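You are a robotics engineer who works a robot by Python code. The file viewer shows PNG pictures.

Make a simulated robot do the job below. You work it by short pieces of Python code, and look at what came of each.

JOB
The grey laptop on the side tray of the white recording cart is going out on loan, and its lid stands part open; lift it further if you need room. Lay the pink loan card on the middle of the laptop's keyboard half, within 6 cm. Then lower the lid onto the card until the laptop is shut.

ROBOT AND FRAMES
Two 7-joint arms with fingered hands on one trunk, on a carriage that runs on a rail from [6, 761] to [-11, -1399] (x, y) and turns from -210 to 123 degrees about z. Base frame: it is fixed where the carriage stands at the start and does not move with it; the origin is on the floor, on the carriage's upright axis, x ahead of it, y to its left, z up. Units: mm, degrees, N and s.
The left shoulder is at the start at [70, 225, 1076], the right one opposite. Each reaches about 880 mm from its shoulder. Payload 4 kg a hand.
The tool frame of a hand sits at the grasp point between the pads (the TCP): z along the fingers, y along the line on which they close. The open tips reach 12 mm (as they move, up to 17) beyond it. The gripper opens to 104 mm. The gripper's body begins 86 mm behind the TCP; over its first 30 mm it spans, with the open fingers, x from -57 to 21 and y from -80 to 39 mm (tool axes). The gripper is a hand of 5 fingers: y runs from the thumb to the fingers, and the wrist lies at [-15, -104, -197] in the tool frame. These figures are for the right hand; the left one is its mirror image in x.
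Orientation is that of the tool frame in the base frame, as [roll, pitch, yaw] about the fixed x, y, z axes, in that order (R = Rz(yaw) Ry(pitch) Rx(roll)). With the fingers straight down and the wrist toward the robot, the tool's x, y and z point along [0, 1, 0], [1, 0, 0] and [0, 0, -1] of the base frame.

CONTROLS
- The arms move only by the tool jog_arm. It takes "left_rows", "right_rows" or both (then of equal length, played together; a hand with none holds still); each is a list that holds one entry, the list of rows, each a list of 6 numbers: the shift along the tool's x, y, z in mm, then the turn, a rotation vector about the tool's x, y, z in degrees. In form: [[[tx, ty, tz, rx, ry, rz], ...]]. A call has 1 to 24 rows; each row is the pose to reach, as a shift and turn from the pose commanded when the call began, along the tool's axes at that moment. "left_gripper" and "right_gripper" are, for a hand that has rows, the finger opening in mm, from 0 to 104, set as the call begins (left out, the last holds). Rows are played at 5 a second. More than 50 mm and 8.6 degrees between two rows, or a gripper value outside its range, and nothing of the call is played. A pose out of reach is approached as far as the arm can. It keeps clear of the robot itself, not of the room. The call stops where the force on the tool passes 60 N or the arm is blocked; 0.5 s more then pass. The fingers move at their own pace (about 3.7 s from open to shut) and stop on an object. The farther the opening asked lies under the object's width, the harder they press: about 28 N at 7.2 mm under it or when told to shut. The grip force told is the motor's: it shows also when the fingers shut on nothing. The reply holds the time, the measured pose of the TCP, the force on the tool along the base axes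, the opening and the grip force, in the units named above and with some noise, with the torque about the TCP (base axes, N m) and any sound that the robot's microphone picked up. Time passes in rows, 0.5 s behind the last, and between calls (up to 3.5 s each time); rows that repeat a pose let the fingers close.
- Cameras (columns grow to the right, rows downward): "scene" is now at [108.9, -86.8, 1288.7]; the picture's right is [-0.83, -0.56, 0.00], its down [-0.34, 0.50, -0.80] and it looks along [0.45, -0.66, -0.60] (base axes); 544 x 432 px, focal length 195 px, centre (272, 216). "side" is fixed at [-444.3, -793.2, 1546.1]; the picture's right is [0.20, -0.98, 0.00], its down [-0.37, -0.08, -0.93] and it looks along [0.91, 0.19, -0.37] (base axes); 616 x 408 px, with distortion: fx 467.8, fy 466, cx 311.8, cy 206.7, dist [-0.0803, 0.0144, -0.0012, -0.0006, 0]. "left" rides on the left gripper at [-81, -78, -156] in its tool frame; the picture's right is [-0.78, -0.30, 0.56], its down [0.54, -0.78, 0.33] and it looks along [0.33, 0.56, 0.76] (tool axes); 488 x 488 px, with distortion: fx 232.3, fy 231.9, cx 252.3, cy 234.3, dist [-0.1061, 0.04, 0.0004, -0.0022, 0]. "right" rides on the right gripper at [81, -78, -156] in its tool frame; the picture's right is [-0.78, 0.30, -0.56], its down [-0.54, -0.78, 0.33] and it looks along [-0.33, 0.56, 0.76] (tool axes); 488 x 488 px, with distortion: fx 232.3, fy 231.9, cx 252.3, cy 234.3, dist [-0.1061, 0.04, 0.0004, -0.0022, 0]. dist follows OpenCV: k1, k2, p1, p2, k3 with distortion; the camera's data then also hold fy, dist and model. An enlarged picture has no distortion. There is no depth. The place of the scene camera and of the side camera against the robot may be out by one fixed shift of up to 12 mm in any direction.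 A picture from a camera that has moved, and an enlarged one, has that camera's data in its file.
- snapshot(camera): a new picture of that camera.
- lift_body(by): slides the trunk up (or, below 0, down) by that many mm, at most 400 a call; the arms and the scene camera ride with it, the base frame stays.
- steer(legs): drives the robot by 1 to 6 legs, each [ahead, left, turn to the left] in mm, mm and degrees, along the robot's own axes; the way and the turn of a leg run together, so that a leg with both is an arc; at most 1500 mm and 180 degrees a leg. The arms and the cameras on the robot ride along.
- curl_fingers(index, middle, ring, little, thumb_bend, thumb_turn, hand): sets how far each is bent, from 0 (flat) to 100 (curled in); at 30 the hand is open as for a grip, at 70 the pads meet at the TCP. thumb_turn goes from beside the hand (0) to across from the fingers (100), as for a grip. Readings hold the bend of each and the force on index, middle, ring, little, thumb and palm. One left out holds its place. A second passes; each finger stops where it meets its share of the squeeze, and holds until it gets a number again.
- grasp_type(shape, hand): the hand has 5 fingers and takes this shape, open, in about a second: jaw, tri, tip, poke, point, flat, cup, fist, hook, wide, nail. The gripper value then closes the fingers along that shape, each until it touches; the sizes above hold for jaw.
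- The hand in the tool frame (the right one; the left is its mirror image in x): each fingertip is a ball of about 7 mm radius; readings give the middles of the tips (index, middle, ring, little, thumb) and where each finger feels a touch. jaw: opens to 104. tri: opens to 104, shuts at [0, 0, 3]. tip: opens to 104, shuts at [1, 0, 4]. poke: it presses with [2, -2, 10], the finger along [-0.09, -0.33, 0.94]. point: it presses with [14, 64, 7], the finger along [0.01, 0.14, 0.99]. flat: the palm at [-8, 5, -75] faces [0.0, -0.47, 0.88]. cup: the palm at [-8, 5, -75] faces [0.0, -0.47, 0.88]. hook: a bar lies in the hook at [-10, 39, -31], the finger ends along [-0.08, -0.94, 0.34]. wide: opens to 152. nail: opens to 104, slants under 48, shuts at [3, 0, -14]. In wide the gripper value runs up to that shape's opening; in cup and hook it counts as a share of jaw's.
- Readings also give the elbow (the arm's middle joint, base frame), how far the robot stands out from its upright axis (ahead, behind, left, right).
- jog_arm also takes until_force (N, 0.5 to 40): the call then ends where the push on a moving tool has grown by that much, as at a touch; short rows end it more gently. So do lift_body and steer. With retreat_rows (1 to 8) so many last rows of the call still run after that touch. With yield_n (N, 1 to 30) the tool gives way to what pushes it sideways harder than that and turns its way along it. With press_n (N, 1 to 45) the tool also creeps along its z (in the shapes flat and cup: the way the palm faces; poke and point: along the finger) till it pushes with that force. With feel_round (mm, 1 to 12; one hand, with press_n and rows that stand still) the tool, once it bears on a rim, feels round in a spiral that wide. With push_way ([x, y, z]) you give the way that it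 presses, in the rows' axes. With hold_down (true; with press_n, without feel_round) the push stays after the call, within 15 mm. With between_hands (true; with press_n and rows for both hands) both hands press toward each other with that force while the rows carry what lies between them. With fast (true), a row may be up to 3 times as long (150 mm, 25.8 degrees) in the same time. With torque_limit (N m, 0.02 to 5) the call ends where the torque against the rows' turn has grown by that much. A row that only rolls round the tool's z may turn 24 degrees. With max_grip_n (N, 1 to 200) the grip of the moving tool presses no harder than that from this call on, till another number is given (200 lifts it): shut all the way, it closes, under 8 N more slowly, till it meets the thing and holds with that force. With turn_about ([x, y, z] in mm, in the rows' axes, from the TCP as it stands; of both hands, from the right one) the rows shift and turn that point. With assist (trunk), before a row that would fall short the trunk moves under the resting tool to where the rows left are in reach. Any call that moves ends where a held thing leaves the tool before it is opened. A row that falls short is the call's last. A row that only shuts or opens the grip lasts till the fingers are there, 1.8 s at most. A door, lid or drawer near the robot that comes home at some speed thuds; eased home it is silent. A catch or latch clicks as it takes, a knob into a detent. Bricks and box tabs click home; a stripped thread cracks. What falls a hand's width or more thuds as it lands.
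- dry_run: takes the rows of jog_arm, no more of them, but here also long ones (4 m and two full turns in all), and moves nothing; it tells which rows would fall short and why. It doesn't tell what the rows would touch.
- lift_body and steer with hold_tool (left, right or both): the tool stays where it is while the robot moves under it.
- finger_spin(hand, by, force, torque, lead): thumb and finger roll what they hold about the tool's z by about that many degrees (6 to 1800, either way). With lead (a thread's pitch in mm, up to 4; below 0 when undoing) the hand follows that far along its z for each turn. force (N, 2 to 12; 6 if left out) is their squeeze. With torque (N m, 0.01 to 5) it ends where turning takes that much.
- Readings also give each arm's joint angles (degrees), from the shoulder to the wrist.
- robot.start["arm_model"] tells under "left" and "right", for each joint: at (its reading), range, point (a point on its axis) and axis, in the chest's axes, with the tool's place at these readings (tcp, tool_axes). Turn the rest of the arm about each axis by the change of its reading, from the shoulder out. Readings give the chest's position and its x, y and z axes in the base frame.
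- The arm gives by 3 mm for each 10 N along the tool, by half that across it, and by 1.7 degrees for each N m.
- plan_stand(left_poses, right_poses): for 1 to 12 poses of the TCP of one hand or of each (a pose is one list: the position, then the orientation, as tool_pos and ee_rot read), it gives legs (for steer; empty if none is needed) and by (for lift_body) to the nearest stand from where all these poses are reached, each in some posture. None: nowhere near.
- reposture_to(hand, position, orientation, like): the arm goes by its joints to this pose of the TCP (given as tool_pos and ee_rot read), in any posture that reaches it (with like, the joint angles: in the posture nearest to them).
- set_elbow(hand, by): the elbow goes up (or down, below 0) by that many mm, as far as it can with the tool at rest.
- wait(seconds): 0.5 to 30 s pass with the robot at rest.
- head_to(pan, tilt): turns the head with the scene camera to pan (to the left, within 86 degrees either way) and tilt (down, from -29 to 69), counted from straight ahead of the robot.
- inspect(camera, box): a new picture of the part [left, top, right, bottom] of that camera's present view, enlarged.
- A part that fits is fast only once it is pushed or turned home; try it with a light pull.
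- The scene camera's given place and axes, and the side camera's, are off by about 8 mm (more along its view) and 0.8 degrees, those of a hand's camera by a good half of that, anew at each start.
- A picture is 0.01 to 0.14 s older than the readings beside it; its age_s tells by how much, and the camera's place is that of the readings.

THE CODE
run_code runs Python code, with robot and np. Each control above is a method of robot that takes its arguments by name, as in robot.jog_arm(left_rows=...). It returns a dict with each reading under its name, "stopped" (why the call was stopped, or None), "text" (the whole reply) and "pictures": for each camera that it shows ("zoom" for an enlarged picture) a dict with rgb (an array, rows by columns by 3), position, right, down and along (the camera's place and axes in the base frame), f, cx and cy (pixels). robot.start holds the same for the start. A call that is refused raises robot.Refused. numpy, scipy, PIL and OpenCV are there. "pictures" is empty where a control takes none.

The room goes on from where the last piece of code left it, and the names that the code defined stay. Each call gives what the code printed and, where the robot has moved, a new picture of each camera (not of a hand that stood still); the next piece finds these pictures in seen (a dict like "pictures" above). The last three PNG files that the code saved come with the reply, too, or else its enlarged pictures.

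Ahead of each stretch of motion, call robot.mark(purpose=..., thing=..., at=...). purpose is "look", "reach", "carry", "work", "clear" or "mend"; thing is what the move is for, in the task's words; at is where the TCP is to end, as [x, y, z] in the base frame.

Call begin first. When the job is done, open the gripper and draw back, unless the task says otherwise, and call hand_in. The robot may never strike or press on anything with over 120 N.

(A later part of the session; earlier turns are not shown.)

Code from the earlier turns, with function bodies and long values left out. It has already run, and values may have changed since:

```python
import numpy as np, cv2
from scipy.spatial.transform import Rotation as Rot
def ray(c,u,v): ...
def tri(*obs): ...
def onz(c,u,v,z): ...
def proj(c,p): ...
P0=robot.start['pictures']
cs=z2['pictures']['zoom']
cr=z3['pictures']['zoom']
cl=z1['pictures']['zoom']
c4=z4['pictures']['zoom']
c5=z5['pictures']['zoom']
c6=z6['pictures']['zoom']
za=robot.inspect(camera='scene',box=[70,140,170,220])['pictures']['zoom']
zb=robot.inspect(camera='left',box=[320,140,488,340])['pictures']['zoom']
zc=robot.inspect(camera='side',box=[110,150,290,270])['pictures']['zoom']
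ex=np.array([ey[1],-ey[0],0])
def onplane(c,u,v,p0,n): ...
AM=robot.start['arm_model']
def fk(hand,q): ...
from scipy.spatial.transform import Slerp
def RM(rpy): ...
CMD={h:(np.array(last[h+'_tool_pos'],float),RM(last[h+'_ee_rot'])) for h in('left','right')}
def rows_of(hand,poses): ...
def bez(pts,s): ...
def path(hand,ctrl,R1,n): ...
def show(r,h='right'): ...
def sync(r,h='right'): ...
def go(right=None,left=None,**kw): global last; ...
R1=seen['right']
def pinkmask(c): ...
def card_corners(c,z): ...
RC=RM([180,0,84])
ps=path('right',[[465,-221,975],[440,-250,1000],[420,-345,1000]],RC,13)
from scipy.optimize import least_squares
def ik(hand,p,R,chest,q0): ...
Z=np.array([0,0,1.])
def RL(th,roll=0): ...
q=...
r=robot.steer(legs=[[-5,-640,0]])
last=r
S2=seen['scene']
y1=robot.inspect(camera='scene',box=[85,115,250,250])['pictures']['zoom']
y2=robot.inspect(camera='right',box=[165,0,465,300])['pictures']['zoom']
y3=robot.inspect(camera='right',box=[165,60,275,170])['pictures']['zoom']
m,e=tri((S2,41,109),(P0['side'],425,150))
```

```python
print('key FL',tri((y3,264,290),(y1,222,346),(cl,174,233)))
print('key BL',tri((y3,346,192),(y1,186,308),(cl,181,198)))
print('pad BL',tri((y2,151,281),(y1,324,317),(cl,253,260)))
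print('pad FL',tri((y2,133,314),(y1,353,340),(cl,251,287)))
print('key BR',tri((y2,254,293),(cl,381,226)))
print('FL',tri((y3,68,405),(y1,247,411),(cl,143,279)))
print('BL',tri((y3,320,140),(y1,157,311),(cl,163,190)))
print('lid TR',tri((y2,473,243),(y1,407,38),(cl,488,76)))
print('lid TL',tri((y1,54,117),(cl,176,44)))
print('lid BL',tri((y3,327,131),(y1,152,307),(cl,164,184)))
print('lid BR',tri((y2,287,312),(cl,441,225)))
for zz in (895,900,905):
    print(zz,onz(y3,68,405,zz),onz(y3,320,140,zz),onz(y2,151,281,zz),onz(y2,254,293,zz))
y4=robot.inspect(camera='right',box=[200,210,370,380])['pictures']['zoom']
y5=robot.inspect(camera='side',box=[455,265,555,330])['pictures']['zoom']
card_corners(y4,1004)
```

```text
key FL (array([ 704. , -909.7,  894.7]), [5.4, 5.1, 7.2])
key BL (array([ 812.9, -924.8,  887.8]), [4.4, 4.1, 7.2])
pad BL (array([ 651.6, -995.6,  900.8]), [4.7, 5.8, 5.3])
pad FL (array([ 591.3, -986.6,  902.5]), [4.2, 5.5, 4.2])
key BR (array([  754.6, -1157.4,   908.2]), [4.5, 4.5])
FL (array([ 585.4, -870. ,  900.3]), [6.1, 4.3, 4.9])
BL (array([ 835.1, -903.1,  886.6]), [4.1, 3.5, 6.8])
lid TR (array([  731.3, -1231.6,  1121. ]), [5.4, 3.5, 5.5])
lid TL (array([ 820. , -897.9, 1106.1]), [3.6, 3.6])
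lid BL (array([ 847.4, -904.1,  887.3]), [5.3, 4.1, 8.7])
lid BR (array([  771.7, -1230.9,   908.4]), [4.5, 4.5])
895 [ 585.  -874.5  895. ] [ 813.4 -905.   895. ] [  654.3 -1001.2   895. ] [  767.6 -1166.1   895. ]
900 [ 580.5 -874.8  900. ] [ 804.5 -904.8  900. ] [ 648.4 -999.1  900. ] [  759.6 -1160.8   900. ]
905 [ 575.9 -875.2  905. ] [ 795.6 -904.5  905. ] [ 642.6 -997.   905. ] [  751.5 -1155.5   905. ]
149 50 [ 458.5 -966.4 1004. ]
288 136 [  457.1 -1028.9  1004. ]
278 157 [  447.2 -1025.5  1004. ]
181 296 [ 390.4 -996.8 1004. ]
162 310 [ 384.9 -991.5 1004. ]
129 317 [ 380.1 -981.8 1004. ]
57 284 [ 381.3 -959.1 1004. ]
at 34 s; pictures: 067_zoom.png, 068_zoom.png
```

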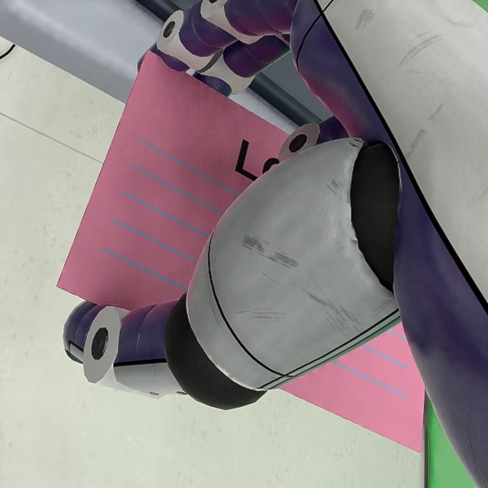

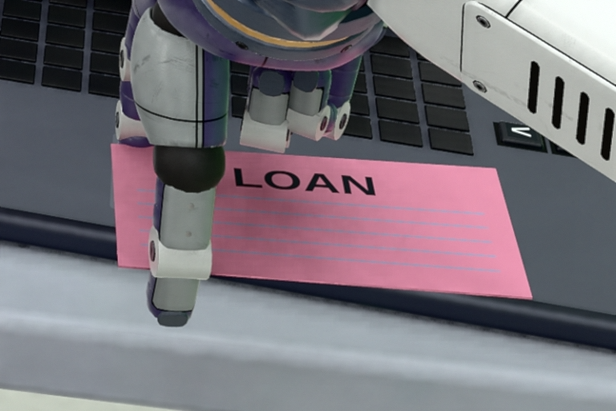

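```python
SD=P0['side']
OBS={
 'c0':[('sc',cs,75,277),('r',cr,181,117),('sd',c4,131,133),('r',R1,185.5,214.5)],
 'c1':[('sc',cs,280,136),('r',cr,422,267)],
 'c2':[('sc',cs,392,186),('r',cr,343,390)],
 'c3':[('sc',cs,190,346),('r',cr,55,235),('sd',c4,98,174),('r',R1,140.5,289)],
 'pad':[('sd',c4,476,223),('sc',c5,421,94)],
 'monb':[('sc',za,269,222),('l',zb,425,220),('sd',zc,105,178)],
 'foot':[('l',zb,300,119),('sc',c5,101,197),('sd',zc,306,371)],
 'sw':[('sd',c4,497,74),('sc',c6,19,354)],
 'kFL':[('r',y3,264,290),('sc',y1,222,346),('sd',cl,174,233),('sc',c6,113,285)][:3],
 'kBL':[('r',y3,346,192),('sc',y1,186,308),('sd',cl,181,198),('sc',c6,113,284)],
 'pBL':[('r',y2,151,281),('sc',y1,324,317),('sd',cl,253,260)],
 'pFL':[('r',y2,133,314),('sc',y1,353,340),('sd',cl,251,287)],
 'kBR':[('r',y2,254,293),('sd',cl,381,226)],
 'FL':[('r',y3,68,405),('sc',y1,247,411),('sd',cl,143,279),('sc',c6,244,343)],
 'BL':[('r',y3,320,140),('sc',y1,157,311),('sd',cl,163,190),('sc',c6,82,286)],
 'FR':[('sd',cl,468,334),('sc',c6,427,253)],
 'TR':[('r',y2,473,243),('sc',y1,407,38),('sd',cl,488,76)],
 'TL':[('sc',y1,54,115),('sd',cl,176,44)],
 'lBL':[('r',y3,327,131),('sc',y1,152,307),('sd',cl,164,184)],
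 'lBR':[('r',y2,287,312),('sd',cl,441,225)],
 'h0':[('r',y4,149,50),('sd',y5,111,144),('sc',y1,400,306)],
 'h3':[('r',y4,56,285),('sd',y5,118,266),('sc',y1,464,345)],
 'h2':[('r',y4,420,452),('sd',y5,532,297)],
}
names=list(OBS);cams=['sc','sd','r','l'];sig={'sc':(.8,8),'sd':(.8,8),'r':(.45,4),'l':(.45,4)}
def corr(c,e):
    A=np.c_[c['right'],c['down'],c['along']];B=A@Rot.from_rotvec(np.radians(e[:3])).as_matrix()
    d=dict(c);d['position']=np.array(c['position'])+A@e[3:];d['right'],d['down'],d['along']=B.T;return d
X0=np.array([tri(*[o[1:] for o in OBS[n]])[0] for n in names])
pH,RH=CMD['right']
def res(x):
    E={k:x[6*i:6*i+6] for i,k in enumerate(cams)};X=dict(zip(names,x[24:].reshape(-1,3)));o=[]
    for k in cams:o+=list(E[k][:3]/sig[k][0]*1.5)+list(E[k][3:]/sig[k][1]*1.5)
    for n in names:
        for k,c,u,v in OBS[n]:
            oo,d=ray(corr(c,E[k]),u,v);w=X[n]-oo
            o+=list((w-d*(w@d))/np.hypot(1.0,1.2*np.linalg.norm(w)/c['f']))
    for n in('c0','c1','c2','c3'):o.append((X[n][2]-927)/1)
    for n,dz in(('pFL',0),('kFL',.5),('kBL',.5),('kBR',.5),('FL',-2),('BL',-2),('FR',-2)):o.append((X[n][2]-dz-X['pBL'][2])/1)
    o.append(X['TL'][2]-X['TR'][2]);o.append(X['lBL'][2]-X['lBR'][2])
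    o+=list((X['TL']-X['TR']-X['FL']+X['FR'])/2)+list((X['lBL']-X['lBR']-X['FL']+X['FR'])/2)
    o.append((X['BL']-X['FL'])@(X['FL']-X['FR'])/334/1.5)
    o.append(((RH.T@(X['h0']-pH))[1]-39.6)/1);o.append(((RH.T@(X['h0']-pH))[2]+4.8)/1);o.append(((RH.T@(X['h3']-pH))[2]+3.5)/1)
    return np.array(o)
s=least_squares(res,np.r_[np.zeros(24),X0.ravel()],loss='soft_l1')
E={k:s.x[6*i:6*i+6] for i,k in enumerate(cams)};X=dict(zip(names,s.x[24:].reshape(-1,3)))
print(np.sqrt(np.mean(s.fun**2)),np.abs(s.fun).max());print(E)
for n in names:print(n,X[n], RH.T@(X[n]-pH) if n[0]=='h' else '')
```

```text
0.35747189722829964 1.810061680004159
{'sc': array([-0.3, -0.3,  0.7,  8.1, -0.2,  9.7]), 'sd': array([-0.3,  0.1,  0.3,  3.3,  3.4,  2.5]), 'r': array([-0.2, -0.1,  0.2,  0.1, -0.7,  2.4]), 'l': array([-0.1, -0.1,  0.1, -1.4,  2.7,  2.2])}
c0 [ 504.4 -295.8  927.2] 
c1 [ 504.1 -423.3  927.1] 
c2 [ 427.6 -422.7  927.2] 
c3 [ 428.8 -295.6  926.9] 
pad [ 418.4 -663.8  928.2] 
monb [ 471.7 -195.7 1140.8] 
foot [ 596.7 -268.3  930.1] 
sw [ 667.3 -646.1  945.2] 
kFL [ 700.9 -914.7  891.2] 
kBL [ 796.2 -928.1  891.4] 
pBL [  656.6 -1002.7   890.8] 
pFL [ 597.9 -994.1  890.6] 
kBR [  769.  -1169.2   891.2] 
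FL [ 591.9 -875.4  888.9] 
BL [ 821.9 -906.9  888.8] 
FR [  547.8 -1208.5   889.1] 
TR [  722.1 -1233.1  1115.8] 
TL [ 766.4 -899.2 1115.7] 
lBL [ 825.1 -907.7  893.4] 
lBR [  781.1 -1241.4   893.5] 
h0 [ 458.9 -965.9 1004. ] [17.7 39.4 -4.8]
h3 [ 382.5 -959.1 1003. ] [ 17.7 -37.3  -3.6]
h2 [  371.8 -1085.1  1014.9] [-108.8  -36.8  -15.7]
at 34 s; pictures: none, as the robot has not moved
```

```python
FL=X['FL'].copy();FR=X['FR'].copy();BL=X['BL'].copy()
ey=(FL-FR);ey[2]=0;ey/=np.linalg.norm(ey);ex=np.array([ey[1],-ey[0],0])
C=(FR+BL)/2;C[2]=891
RPL=RL(0,15)
pT=C+46*ey-2*ex;pT[2]=909
print(pT,Rot.from_matrix(RPL).as_euler('xyz',degrees=True))
robot.mark(purpose='carry',thing='pink loan card',at=[float(v) for v in pT])
ps=path('right',[[520,-990,985],pT-40*ex+[0,0,45],pT+[0,0,14]],RPL,15)
print(robot.dry_run(right_rows=rows_of('right',ps))['text'])
r=go(right=ps);show(r)
y6=robot.inspect(camera='right',box=[90,120,390,420])['pictures']['zoom']
y7=robot.inspect(camera='scene',box=[115,160,235,250])['pictures']['zoom']
y8=robot.inspect(camera='side',box=[415,215,585,330])['pictures']['zoom']
```

```text
[  688.9 -1011.9   909. ] [180.  -15.   82.5]
every row is in reach
right fingertips at the last pose, as now bent (base frame): [[732.0, -1006.0, 921.0], [726.0, -1022.0, 917.0], [679.0, -1049.0, 978.0], [677.0, -1061.0, 980.0], [650.0, -1003.0, 920.0]]
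stopped: None t 37.5
  right_tool_pos [689.4, -1007.8, 922.4]
  right_ee_rot [-180.0, -14.7, 82.6]
  right_ft_force [0.3, -0.3, -0.8]
  right_ft_torque [-0.01, -0.01, 0.01]
  right_opening 65.1
  right_grip_force 4.8
  right_shape tri
  right_bend [43.0, 46.0, 100.0, 100.0, 46.0, 99.0]
  right_finger forces [3.8, 0.4, 0.0, 0.0, 4.4, 0.0]
  right_fingertips [[8.2, 41.7, 3.8], [-8.6, 37.5, 3.7], [-25.0, -4.3, -63.7], [-35.8, -6.4, -69.1], [0.0, -40.5, 3.4]]
  right_touch [[8.5, 40.4, -5.4], [-8.6, 40.7, -6.9], None, None, [0.3, -36.4, -5.2]]
  right_joint angles [-58.0, 129.9, 41.3, 74.7, 114.4, -35.3, 26.2]
  right_elbow [266.8, -1110.8, 1187.0]
  robot x, y, heading [-10.1, -634.9, 0.5]
  chest position [-3.9, -635.7, 1077.5]
at 37 s; pictures: scene, right, side, 071_zoom.png, 072_zoom.png, 073_zoom.png
```

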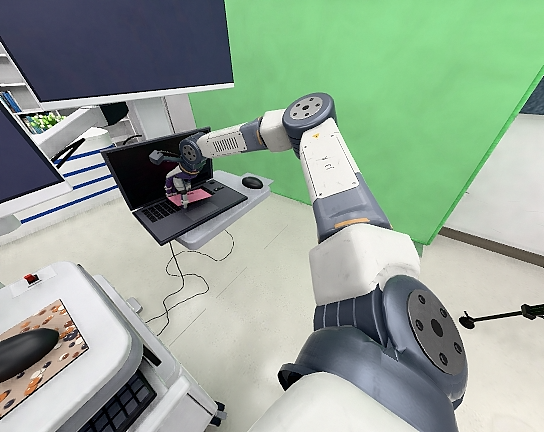

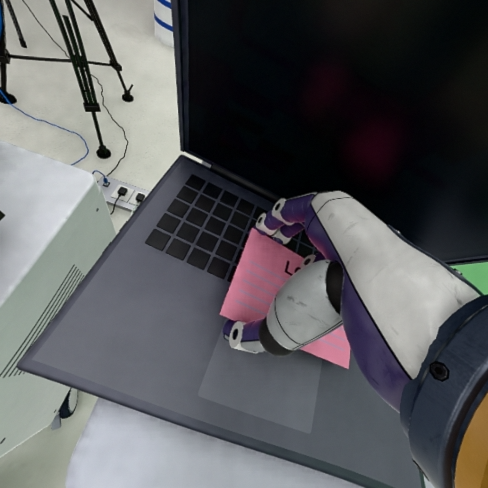

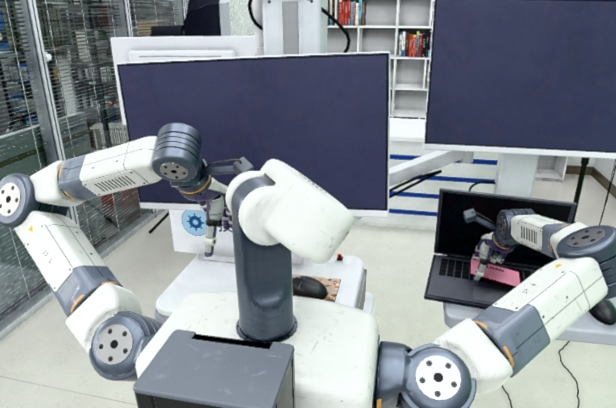

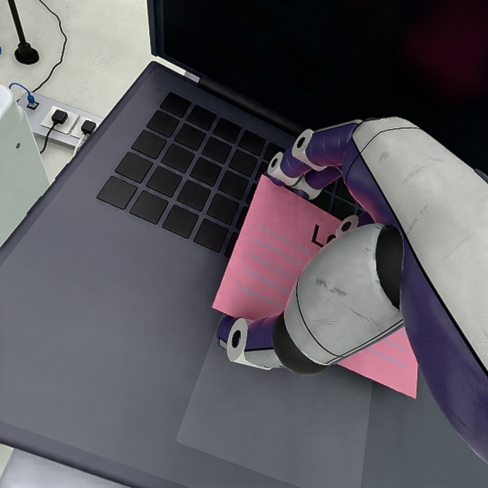

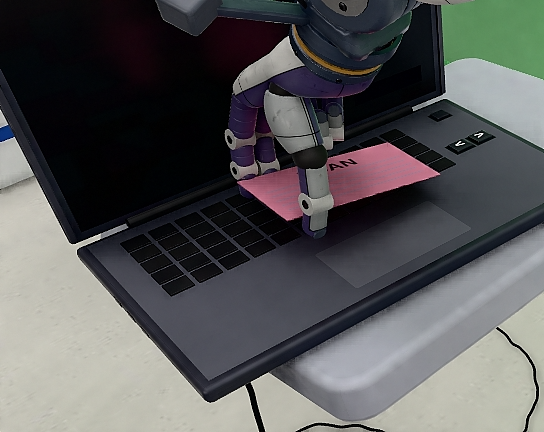

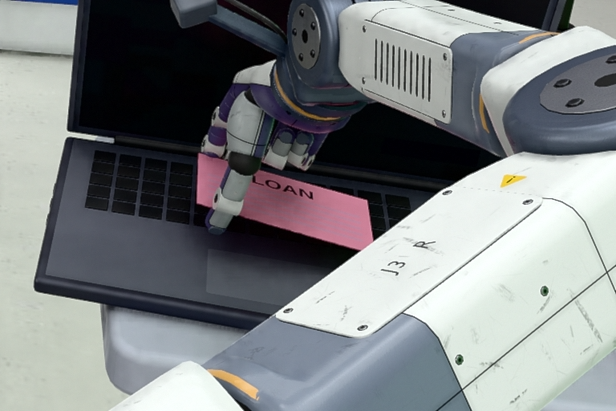

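```python
def cc(k,c): return corr(c,E[k])
print('kFL',tri((cc('r',y6),96,198),(cc('r',y3),264,290)),tri((cc('r',y6),96,198),(cc('sc',y7),171,296),(cc('sd',y8),85,208)))
print('pFL',tri((cc('r',y6),176,440),(cc('r',y2),133,314)),tri((cc('r',y6),176,440),(cc('sc',y7),350,287),(cc('sd',y8),206,292)))
print('h2',tri((cc('r',y6),416,398),(cc('sc',y7),440,174)))
print('h3',tri((cc('r',y6),212,307),(cc('sc',y7),286,220),(cc('sd',y8),197,204)))
p,R=np.array(last['right_tool_pos']),RM(last['right_ee_rot'])
print(p+R@[17.7,-37.3,-3.6],p+R@[-108.8,-36.8,-15.7])
rr=cc('r',seen['right'])
print(onz(rr,198,395,891),onz(rr,311,433,891),onz(rr,18,364,889),onz(rr,182,155,889))
```

```text
kFL (array([ 702.2, -915.5,  890.2]), [0.5, 0.5]) (array([ 702.3, -915.6,  889.7]), [0.4, 0.4, 0.5])
pFL (array([ 599.5, -995.3,  890.1]), [0.4, 0.4]) (array([ 600.2, -994.4,  890. ]), [1.5, 2.6, 1.3])
h2 (array([  638.3, -1114.8,   910.5]), [0.1, 0.1])
h3 (array([ 652.1, -989.5,  931.5]), [0.2, 0.4, 0.3])
[ 654.5 -986.9  930.4] [  638.8 -1111.4   910. ]
[ 599.5 -995.8  891. ] [  586.7 -1093.    891. ] [ 596.7 -878.   889. ] [ 820.6 -908.7  889. ]
at 37 s; pictures: none, as the robot has not moved
```

```python
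sync(last)
pT=np.array([689.5,-1010,906.8])
ps=path('right',[pT],RPL,6)
r=go(right=ps,until_force=2.5);show(r)
r=go(right=[CMD['right']]*5,right_gripper=88);show(r)
y6=robot.inspect(camera='right',box=[90,120,390,420])['pictures']['zoom']
y7=robot.inspect(camera='scene',box=[115,160,235,250])['pictures']['zoom']
```

```text
stopped: None t 39.6
  right_tool_pos [690.5, -1010.3, 906.5]
  right_ee_rot [180.0, -15.2, 82.6]
  right_ft_force [0.3, -0.4, -0.3]
  right_ft_torque [0.05, -0.03, 0.0]
  right_opening 64.7
  right_grip_force 5.5
  right_shape tri
  right_bend [43.0, 46.0, 100.0, 100.0, 46.0, 99.0]
  right_finger forces [3.9, 0.4, 0.0, 0.0, 4.3, 0.0]
  right_fingertips [[8.2, 41.7, 3.8], [-8.6, 37.5, 3.7], [-25.0, -4.3, -63.7], [-35.8, -6.4, -69.1], [1.3, -41.6, 3.6]]
  right_touch [[9.2, 40.1, -5.5], [-8.0, 40.5, -7.0], None, None, [0.4, -35.9, -4.9]]
  right_joint angles [-60.0, 129.4, 41.8, 74.3, 114.9, -33.7, 25.3]
  right_elbow [273.0, -1112.9, 1176.3]
  robot x, y, heading [-10.1, -634.9, 0.5]
  chest position [-3.9, -635.7, 1077.5]
stopped: None t 41.4
  right_tool_pos [690.6, -1010.0, 906.5]
  right_ee_rot [180.0, -15.3, 82.6]
  right_ft_force [0.8, 0.1, -0.2]
  right_mean force [0.09, -0.05, 0.18]
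  right_ft_torque [0.0, 0.0, 0.03]
  right_opening 86.2
  right_grip_force 0.1
  right_shape tri
  right_bend [36.0, 37.0, 95.0, 96.0, 37.0, 98.0]
  right_finger forces [0.1, 0.0, 0.0, 0.0, 0.0, 0.0]
  right_fingertips [[8.6, 51.3, 4.0], [-9.0, 50.7, 4.2], [-25.2, -7.2, -56.5], [-36.0, -7.1, -61.1], [-0.3, -51.7, 2.8]]
  right_joint angles [-60.0, 129.4, 41.8, 74.3, 114.9, -33.7, 25.3]
  right_elbow [273.0, -1112.9, 1176.3]
  robot x, y, heading [-10.1, -634.9, 0.5]
  chest position [-3.8, -635.7, 1077.5]
at 41 s; pictures: scene, right, side, 077_zoom.png, 078_zoom.png
```

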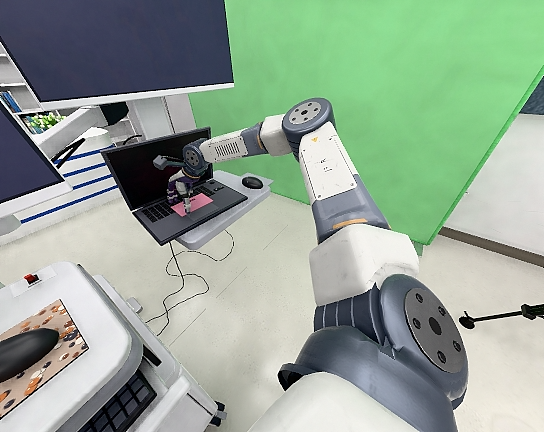

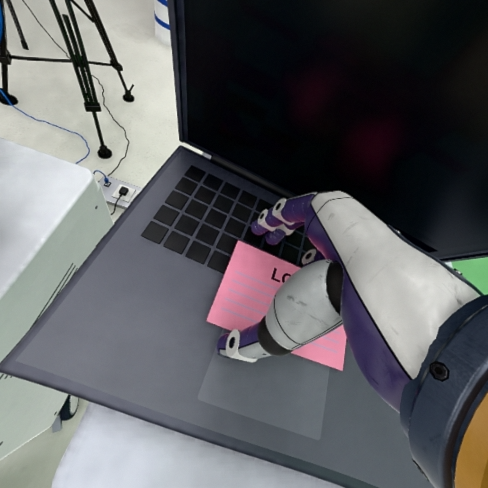

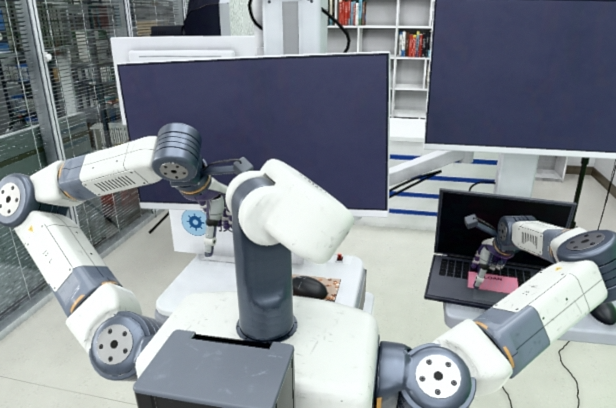

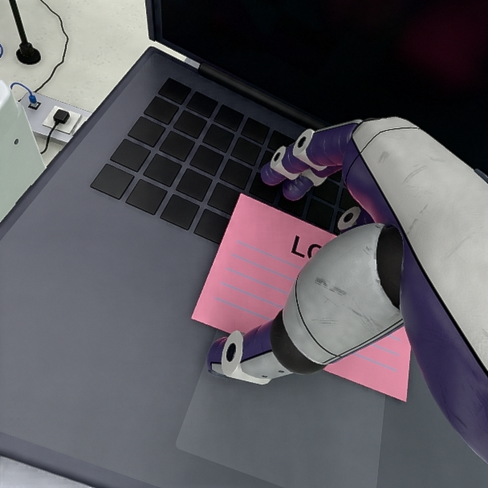

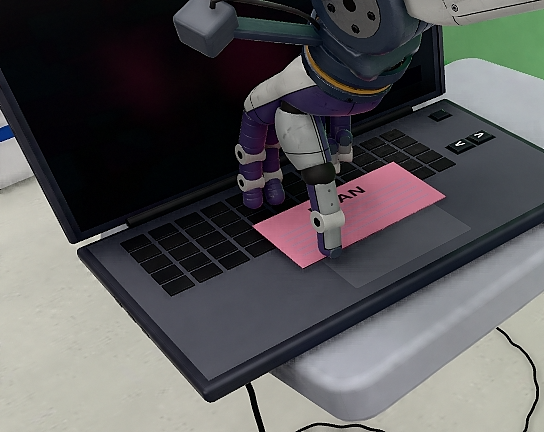

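```python
F0=(FL+FR)/2;F0[2]=0
def L(u,w,z): return F0+u*ex+w*ey+z*Z
def toL(p): d=np.array(p)-F0;return np.array([d@ex,d@ey,d[2]])
k=cc('r',y6);a=onz(k,241,193,891.5);b=onz(k,407,401,891.5);print('card centre',(a+b)/2,toL((a+b)/2),'laptop',toL(C))
print('tray front',toL(onz(cc('sc',y7),430,352,872)),toL(onz(cc('sd',cl),330,345,872)))
from scipy.interpolate import CubicSpline
def spline(hand,pts,R1,n,rs=(0,1)):
    p0,R0=CMD[hand];P=np.array([p0]+list(pts));d=np.r_[0,np.cumsum(np.linalg.norm(np.diff(P,axis=0),axis=1))];d/=d[-1]
    cs_=CubicSpline(d,P,bc_type='natural');sl=Slerp([0,1],Rot.from_matrix([R0,R1]));out=[]
    for i in range(1,n+1):
        t=i/n;s=0.25*t+0.75*t*t*(3-2*t);q=np.clip((s-rs[0])/(rs[1]-rs[0]),0,1)
        out.append((cs_(s),sl(q*q*(3-2*q)).as_matrix()))
    return out
HU,HZ=234.,891.
def lidpt(phi,r,n):
    f=np.radians(phi);return L(HU-r*np.cos(f)+n*np.sin(f),0,HZ+r*np.sin(f)+n*np.cos(f))
sync(last)
ps=spline('right',[L(108,42,950),L(92,15,1060),L(102,4,1128),L(138,0,1156),lidpt(75.3,250,4),lidpt(75.3,210,4)],RL(15),23,(0.05,0.7))
hp=np.array([[0,24,4],[0,36,-18],[0,44,-40],[0,42,-70],[0,30,-100],[0,-24,3],[0,-34,-20],[0,-40,-50]])
hpo=np.array([[0,51,4],[0,53,-18],[0,55,-40],[0,45,-70],[0,30,-100],[0,-51,3],[0,-52,-20],[0,-48,-50]])
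lid=np.array([toL(lidpt(75.3,r_,n_))[[0,2]] for r_ in range(0,235,3) for n_ in (0,8)])
for i,(p,R) in enumerate(ps):
    h=hpo+(hp-hpo)*min(1,i/12)
    q=np.array([toL(p+R@x)[[0,2]] for x in h])
    print(toL(p),round(np.linalg.norm(q[:,None]-lid[None],axis=2).min()-9,1))
print(robot.dry_run(right_rows=rows_of('right',ps))['text'])
```

```text
card centre [  682.4 -1053.5   891.5] [113.1   3.3 891.5] laptop [116.1  -0.5 891. ]
tray front [-57.2  45.7 872. ] [-37.2 -32.5 872. ]
[114.6  47.  911.8] 38.2
[113.2  46.1 919.7] 38.4
[111.4  44.9 930.2] 38.4
[109.3  43.2 942.7] 38.3
[106.7  40.7 957.1] 38.2
[103.9  37.3 973. ] 38.2
[101.   33.  990.2] 38.2
[  98.1   28.1 1008.5] 38.1
[  95.3   22.9 1027.8] 37.7
[  93.1   17.8 1048. ] 36.9
[  91.4   13.2 1068.8] 36.6
[  91.4    9.4 1090. ] 41.6
[  94.9    6.3 1110.8] 43.8
[ 103.4    3.7 1130.4] 40.4
[ 117.4    1.5 1147. ] 37.0
[ 134.4    0.2 1155.6] 34.6
[ 151.8   -0.3 1153.3] 27.8
[ 166.4   -0.2 1143.5] 18.8
[ 176.     0.  1131.2] 12.5
[ 180.8    0.1 1119.2] 8.5
[ 183.     0.1 1108.7] 9.1
[ 184.     0.  1100.6] 10.2
[ 184.6    0.  1095.1] 11.0
every row is in reach
right fingertips at the last pose, as now bent (base frame): [[803.0, -1066.0, 1105.0], [801.0, -1084.0, 1105.0], [727.0, -1090.0, 1148.0], [724.0, -1100.0, 1154.0], [703.0, -1061.0, 1080.0]]
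at 41 s; pictures: scene, side
```

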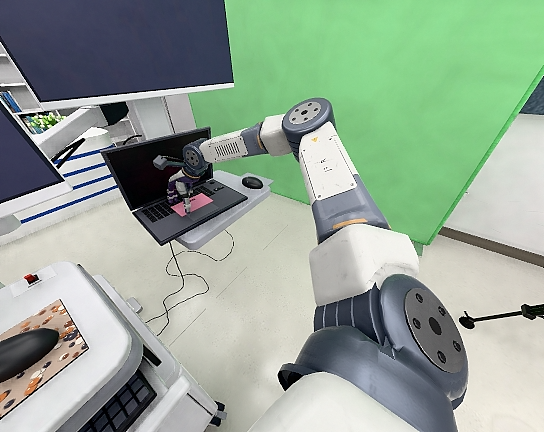

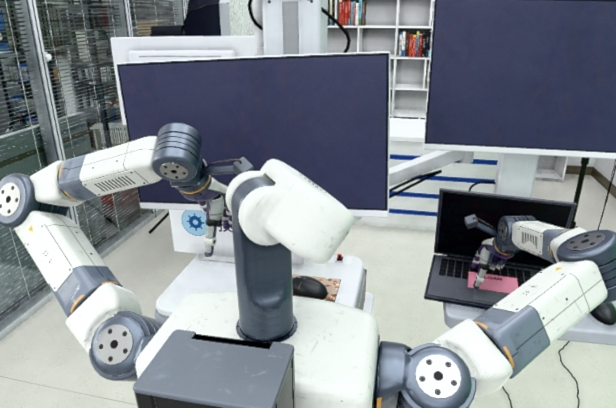

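```python
ps=spline('right',[L(108,42,950),L(96,15,1060),L(106,4,1126),L(140,0,1152),lidpt(75.3,248,4),lidpt(75.3,212,4)],RL(15),22,(0.05,0.7))
robot.mark(purpose='reach',thing='laptop lid',at=[float(v) for v in ps[-1][0]])
r=go(right=ps,right_gripper=32);show(r);print(toL(r['right_tool_pos']),toL(ps[-1][0]))
y6=robot.inspect(camera='right',box=[150,160,350,360])['pictures']['zoom']
y7=robot.inspect(camera='scene',box=[85,90,265,250])['pictures']['zoom']
```

```text
stopped: None t 46.3
  right_tool_pos [751.5, -1069.2, 1098.4]
  right_ee_rot [165.2, 0.2, 82.3]
  right_ft_force [-1.0, 0.5, 0.4]
  right_ft_torque [0.0, -0.01, 0.01]
  right_opening 31.9
  right_grip_force 0.0
  right_shape tri
  right_bend [57.0, 58.0, 95.0, 96.0, 58.0, 100.0]
  right_finger forces [0.0, 0.0, 0.0, 0.0, 0.0, 0.1]
  right_fingertips [[8.9, 23.2, 4.3], [-8.6, 23.1, 4.0], [-24.9, -7.0, -55.1], [-36.1, -8.3, -61.3], [-0.4, -24.0, 2.8]]
  right_joint angles [-49.4, 138.7, 42.9, 57.6, 108.5, -42.1, 19.1]
  right_elbow [278.3, -1072.1, 1239.2]
  robot x, y, heading [-10.1, -634.9, 0.5]
  chest position [-3.8, -635.7, 1077.5]
[ 183.7   -3.2 1098.4] [ 184.1   -0.  1097.1]
at 46 s; pictures: scene, right, side, 083_zoom.png, 084_zoom.png
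```

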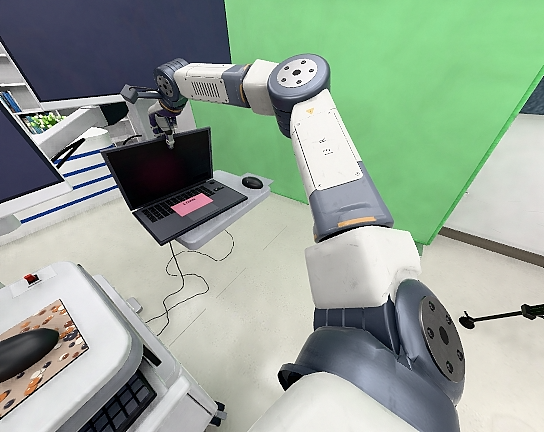

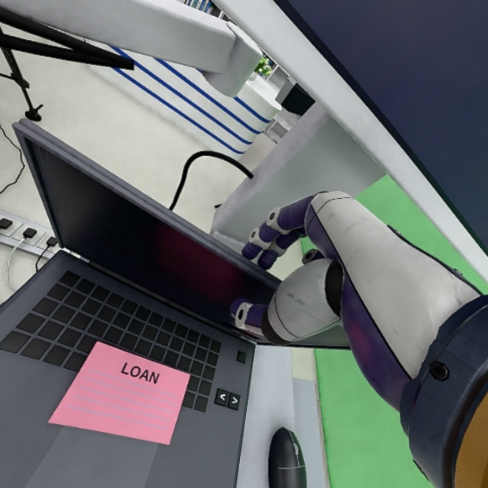

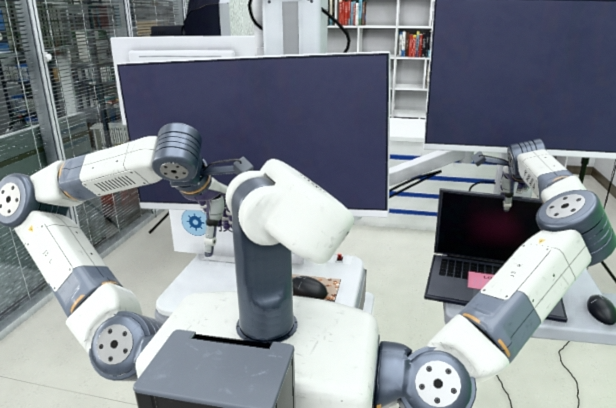

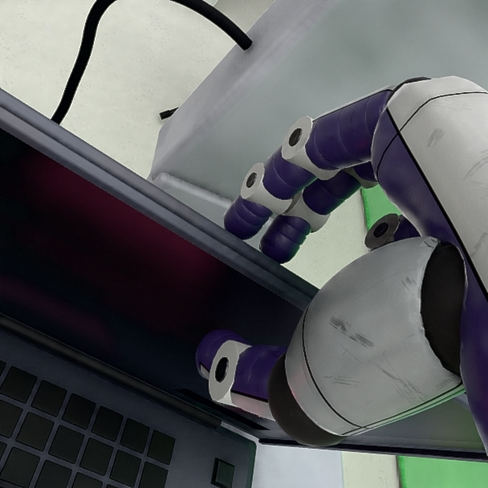

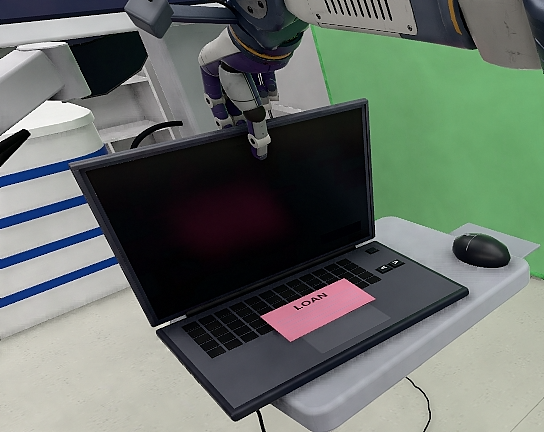

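```python
sync(last)
FT=np.array([0,23.2,4.2])
def lidpose(phi,th,r=209,n=14):
    R=RL(th);return (lidpt(phi,r,n)-R@FT-2*ey,R)
robot.mark(purpose='work',thing='laptop lid',at=[float(v) for v in lidpose(0,15,213)[0]])
n=18
ps=[lidpose(78.9+(55-78.9)*i/n,15+(22-15)*i/n) for i in range(1,n+1)]
print(toL(lidpose(78.9,15)[0]),toL(ps[-1][0]))
r=go(right=ps,until_force=7);show(r)
y7=robot.inspect(camera='scene',box=[85,90,265,250])['pictures']['zoom']
```

```text
[ 184.    -2.  1096.8] [ 102.5   -2.  1065.4]
stopped: None t 50.4
  right_tool_pos [672.3, -1055.6, 1064.1]
  right_ee_rot [157.8, -0.5, 82.2]
  right_ft_force [0.7, 0.1, 0.3]
  right_ft_torque [-0.02, -0.04, 0.02]
  right_opening 31.0
  right_grip_force 0.0
  right_shape tri
  right_bend [57.0, 58.0, 95.0, 96.0, 58.0, 100.0]
  right_finger forces [0.8, 0.5, 0.1, 0.0, 0.0, 0.1]
  right_fingertips [[8.1, 22.8, 4.5], [-8.6, 23.1, 4.0], [-24.9, -7.0, -55.1], [-36.1, -8.3, -61.3], [-0.4, -24.0, 2.8]]
  right_touch [[8.1, 16.2, 6.2], [-8.7, 17.3, 4.8], None, None, None]
  right_joint angles [-31.3, 126.1, 27.7, 91.4, 77.3, -32.2, 52.4]
  right_elbow [189.4, -1129.0, 1246.0]
  robot x, y, heading [-10.1, -634.9, 0.5]
  chest position [-3.8, -635.6, 1077.6]
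at 50 s; pictures: scene, right, side, 087_zoom.png
```

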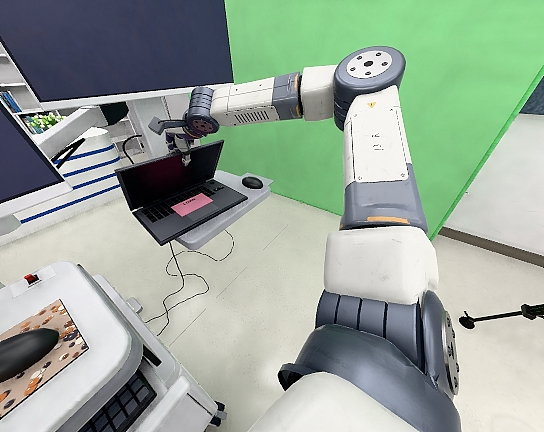

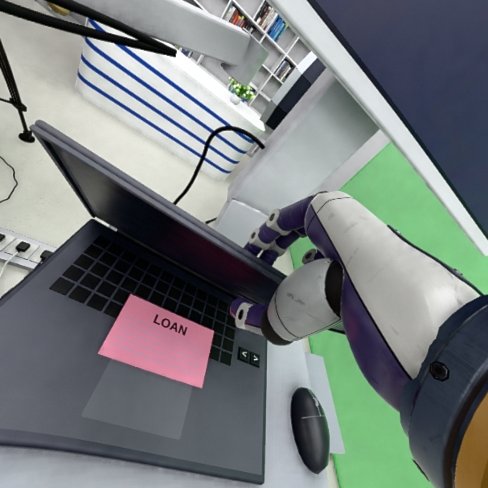

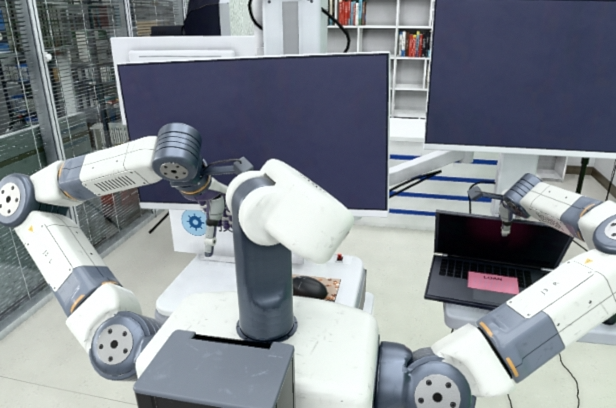

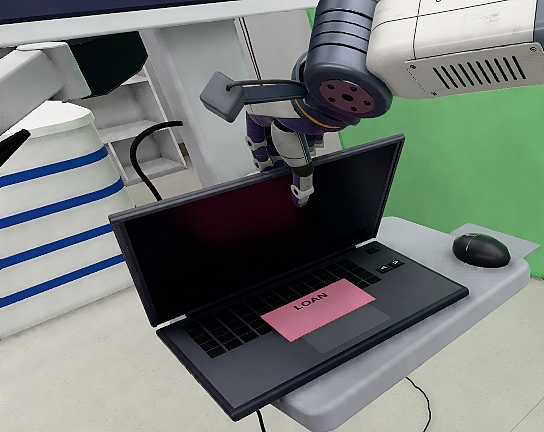

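```python
n=15
ps=[]
for i in range(1,n+1):
    t=i/n;s=0.5*t+0.5*t*t*(3-2*t)
    ps.append(lidpose(55+(22-55)*s,22+(48-22)*s))
print(robot.dry_run(right_rows=rows_of('right',ps))['text'])
r=go(right=ps);show(r);print(toL(r['right_tool_pos']),toL(ps[-1][0]))
y7=robot.inspect(camera='scene',box=[85,120,265,280])['pictures']['zoom']
```

```text
every row is in reach
right fingertips at the last pose, as now bent (base frame): [[616.0, -1040.0, 981.0], [613.0, -1057.0, 982.0], [548.0, -1064.0, 998.0], [541.0, -1074.0, 1002.0], [583.0, -1044.0, 947.0]]
stopped: None t 53.8
  right_tool_pos [595.8, -1046.1, 966.0]
  right_ee_rot [131.6, -0.1, 82.3]
  right_ft_force [0.2, -0.2, 0.4]
  right_ft_torque [0.0, 0.0, -0.03]
  right_opening 33.4
  right_grip_force 0.0
  right_shape tri
  right_bend [57.0, 58.0, 95.0, 96.0, 58.0, 100.0]
  right_finger forces [0.1, 0.3, 0.0, 0.1, 0.1, 0.0]
  right_fingertips [[9.2, 22.4, 4.1], [-9.9, 23.4, 2.6], [-24.9, -7.0, -55.1], [-36.1, -8.3, -61.3], [-0.4, -24.0, 2.8]]
  right_joint angles [-45.9, 96.3, 32.4, 120.7, -11.2, -43.5, 105.5]
  right_elbow [116.6, -1197.3, 1099.8]
  robot x, y, heading [-10.1, -634.9, 0.5]
  chest position [-3.9, -635.7, 1077.5]
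[ 26.3  -0.7 966. ] [ 26.8  -2.  967.8]
at 54 s; pictures: scene, right, side, 091_zoom.png
```

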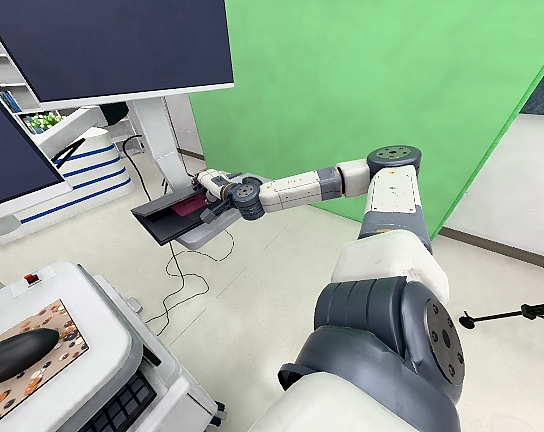

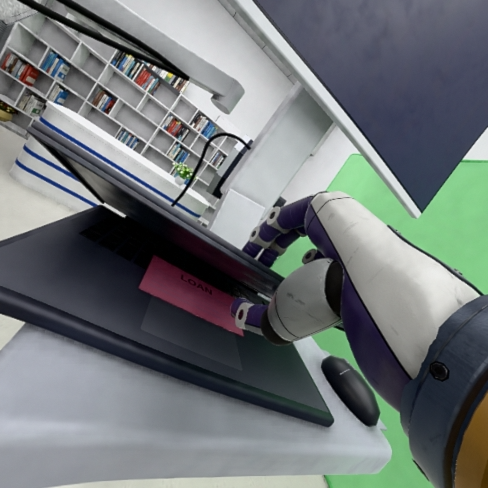

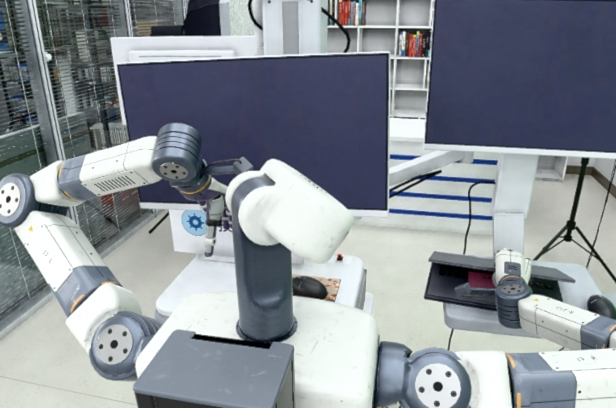

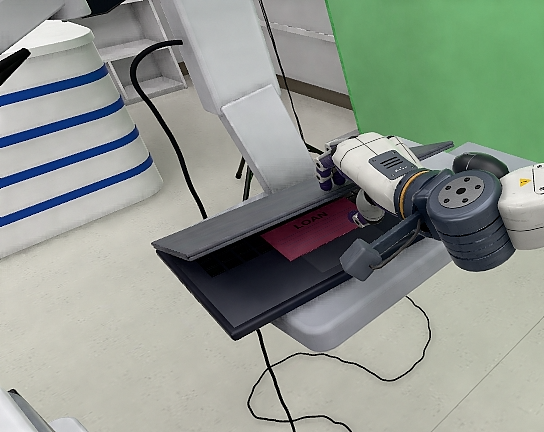

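```python
ps=[]
for phi in (21,19.6,18,16.3,14.6,12.9,11.2,9.5,7.9,6.4,5.1,4,3,2.2,1.5,0.9,0.3,-0.2,-0.7,-1.2,-1.7):
    s=np.clip((22-phi)/20,0,1)
    ps.append(lidpose(phi,48-30*s,209+3*s))
print(robot.dry_run(right_rows=rows_of('right',ps))['text'])
r=go(right=ps,until_force=4);show(r);print(toL(r['right_tool_pos']),toL(lidpose(0,18,212)[0]))
print([l for l in r['text'].split('\n') if 'sound' in l or 'hear' in l or 'click' in l or 'thud' in l])
y7=robot.inspect(camera='scene',box=[120,160,260,270])['pictures']['zoom']
y8=robot.inspect(camera='side',box=[415,235,585,350])['pictures']['zoom']
```

```text
every row is in reach
right fingertips at the last pose, as now bent (base frame): [[592.0, -1036.0, 898.0], [590.0, -1054.0, 899.0], [541.0, -1063.0, 945.0], [537.0, -1074.0, 950.0], [547.0, -1039.0, 884.0]]
stopped: stopped in row 21 (right hand): the force on the tool changed by as much as was asked; the commanded pose now lies on the row's line, as far along as the tool got t 58.5
  right_tool_pos [568.4, -1042.7, 901.3]
  right_ee_rot [161.4, 0.1, 82.2]
  right_ft_force [-0.6, 1.1, 2.4]
  right_ft_torque [-0.03, -0.08, -0.01]
  right_opening 31.6
  right_grip_force 0.0
  right_shape tri
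  right_bend [58.0, 57.0, 95.0, 96.0, 58.0, 100.0]
  right_finger forces [0.0, 1.9, 0.0, 0.1, 0.0, 0.0]
  right_fingertips [[9.2, 22.4, 4.1], [-8.3, 23.0, 4.5], [-24.9, -7.0, -55.1], [-36.1, -8.3, -61.3], [-0.4, -24.0, 2.8]]
  right_touch [None, [-10.0, 21.2, 11.1], None, None, None]
  right_joint angles [-36.1, 103.9, 25.1, 116.1, 40.6, -41.1, 72.5]
  right_elbow [134.3, -1185.0, 1141.4]
  robot x, y, heading [-10.1, -634.9, 0.5]
  chest position [-4.1, -635.5, 1077.5]
[ -1.3  -0.9 901.3] [ -1.4  -2.  901.8]
[]
at 59 s; pictures: scene, right, side, 095_zoom.png, 096_zoom.png
```

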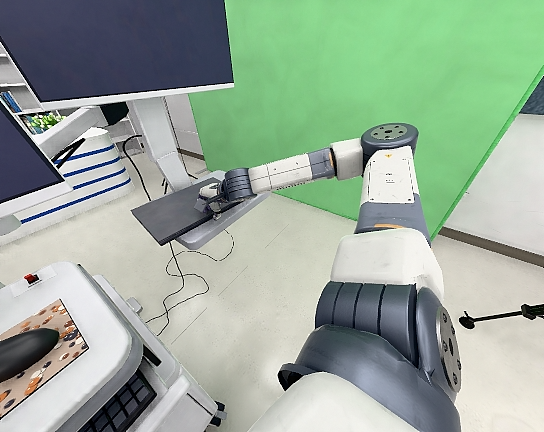

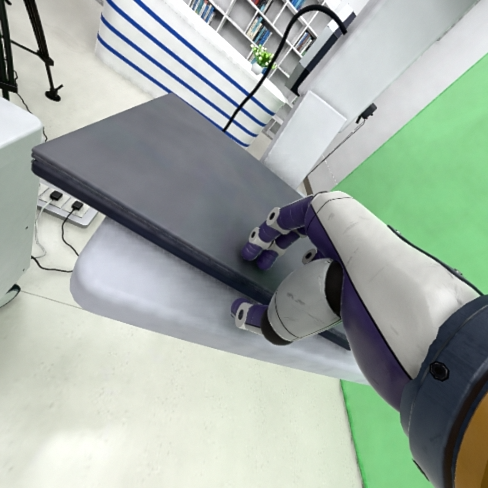

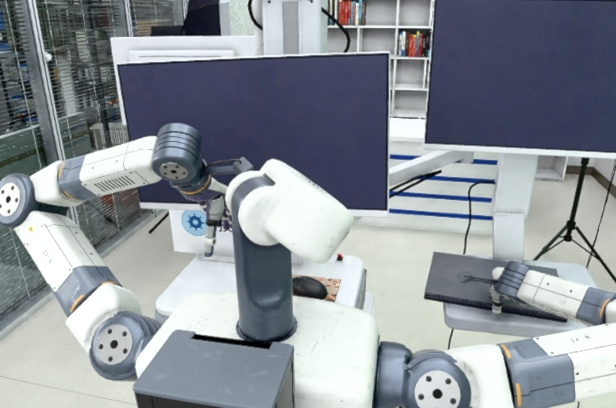

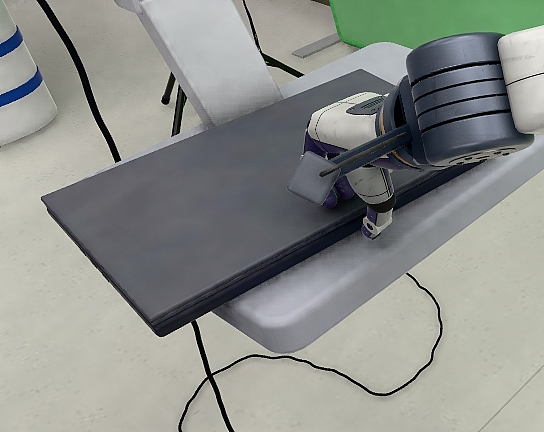

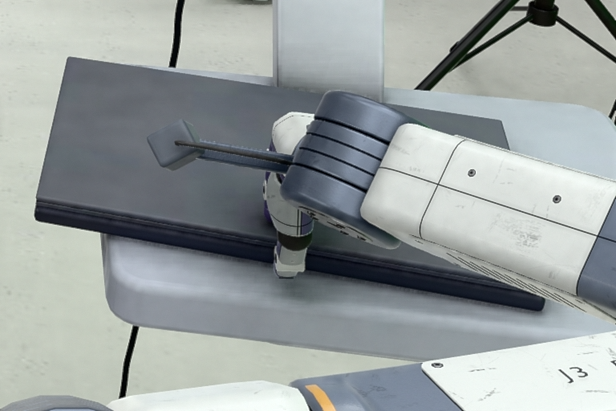

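```python
y6=robot.inspect(camera='right',box=[15,125,105,215])['pictures']['zoom']
y7=robot.inspect(camera='scene',box=[125,198,195,254])['pictures']['zoom']
p,R=CMD['right'];print(toL(p+R@np.array(last['right_touch'][1])))
```

```text
[ 22.2 -11.  897.6]
at 59 s; pictures: 098_zoom.png, 099_zoom.png
```

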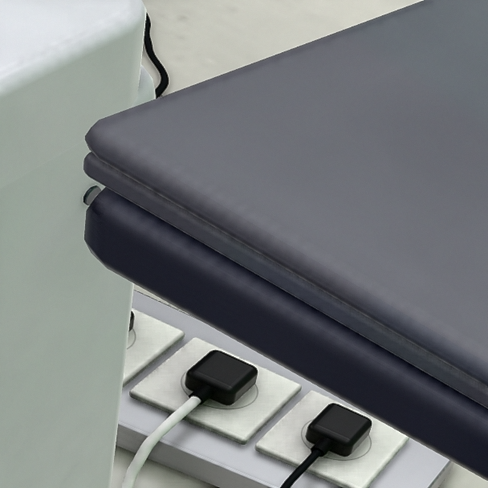

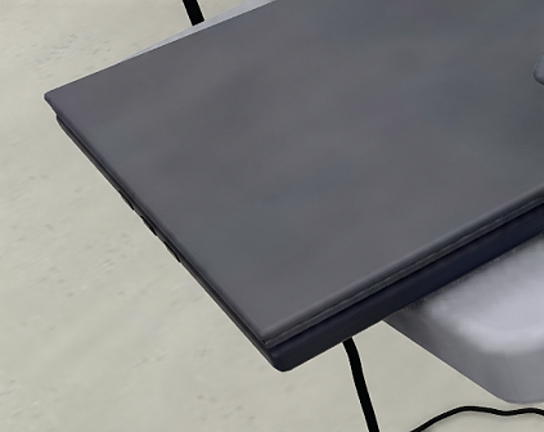

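```python
pe=L(-110,0,1030)
robot.mark(purpose='clear',thing='laptop lid',at=[float(v) for v in pe])
ps=spline('right',[L(-8,0,940),L(-50,0,995),pe],RL(15),13)
r=go(right=ps,right_gripper=104,max_grip_n=200);show(r)
y7=robot.inspect(camera='scene',box=[125,198,195,254])['pictures']['zoom']
y8=robot.inspect(camera='side',box=[400,170,616,350])['pictures']['zoom']
y9=robot.inspect(camera='left',box=[230,80,470,320])['pictures']['zoom']
```

```text
stopped: None t 61.8
  right_tool_pos [461.1, -1029.0, 1029.8]
  right_ee_rot [165.2, -0.3, 82.5]
  right_ft_force [0.9, 0.4, 0.2]
  right_ft_torque [-0.03, 0.02, -0.01]
  right_opening 103.1
  right_grip_force 0.0
  right_shape tri
  right_bend [31.0, 30.0, 95.0, 96.0, 33.0, 98.0]
  right_finger forces [0.0, 0.0, 0.0, 0.0, 0.1, 0.1]
  right_fingertips [[9.2, 57.3, 3.7], [-8.3, 59.5, 3.4], [-24.9, -7.0, -55.1], [-36.1, -8.3, -61.3], [0.1, -58.8, 2.2]]
  right_joint angles [-3.8, 83.4, 33.0, 130.0, 67.3, -79.2, 43.8]
  right_elbow [82.7, -1199.0, 1051.5]
  robot x, y, heading [-10.1, -634.9, 0.5]
  chest position [-3.8, -635.7, 1077.5]
at 62 s; pictures: scene, right, side, 101_zoom.png, 102_zoom.png, 103_zoom.png
```

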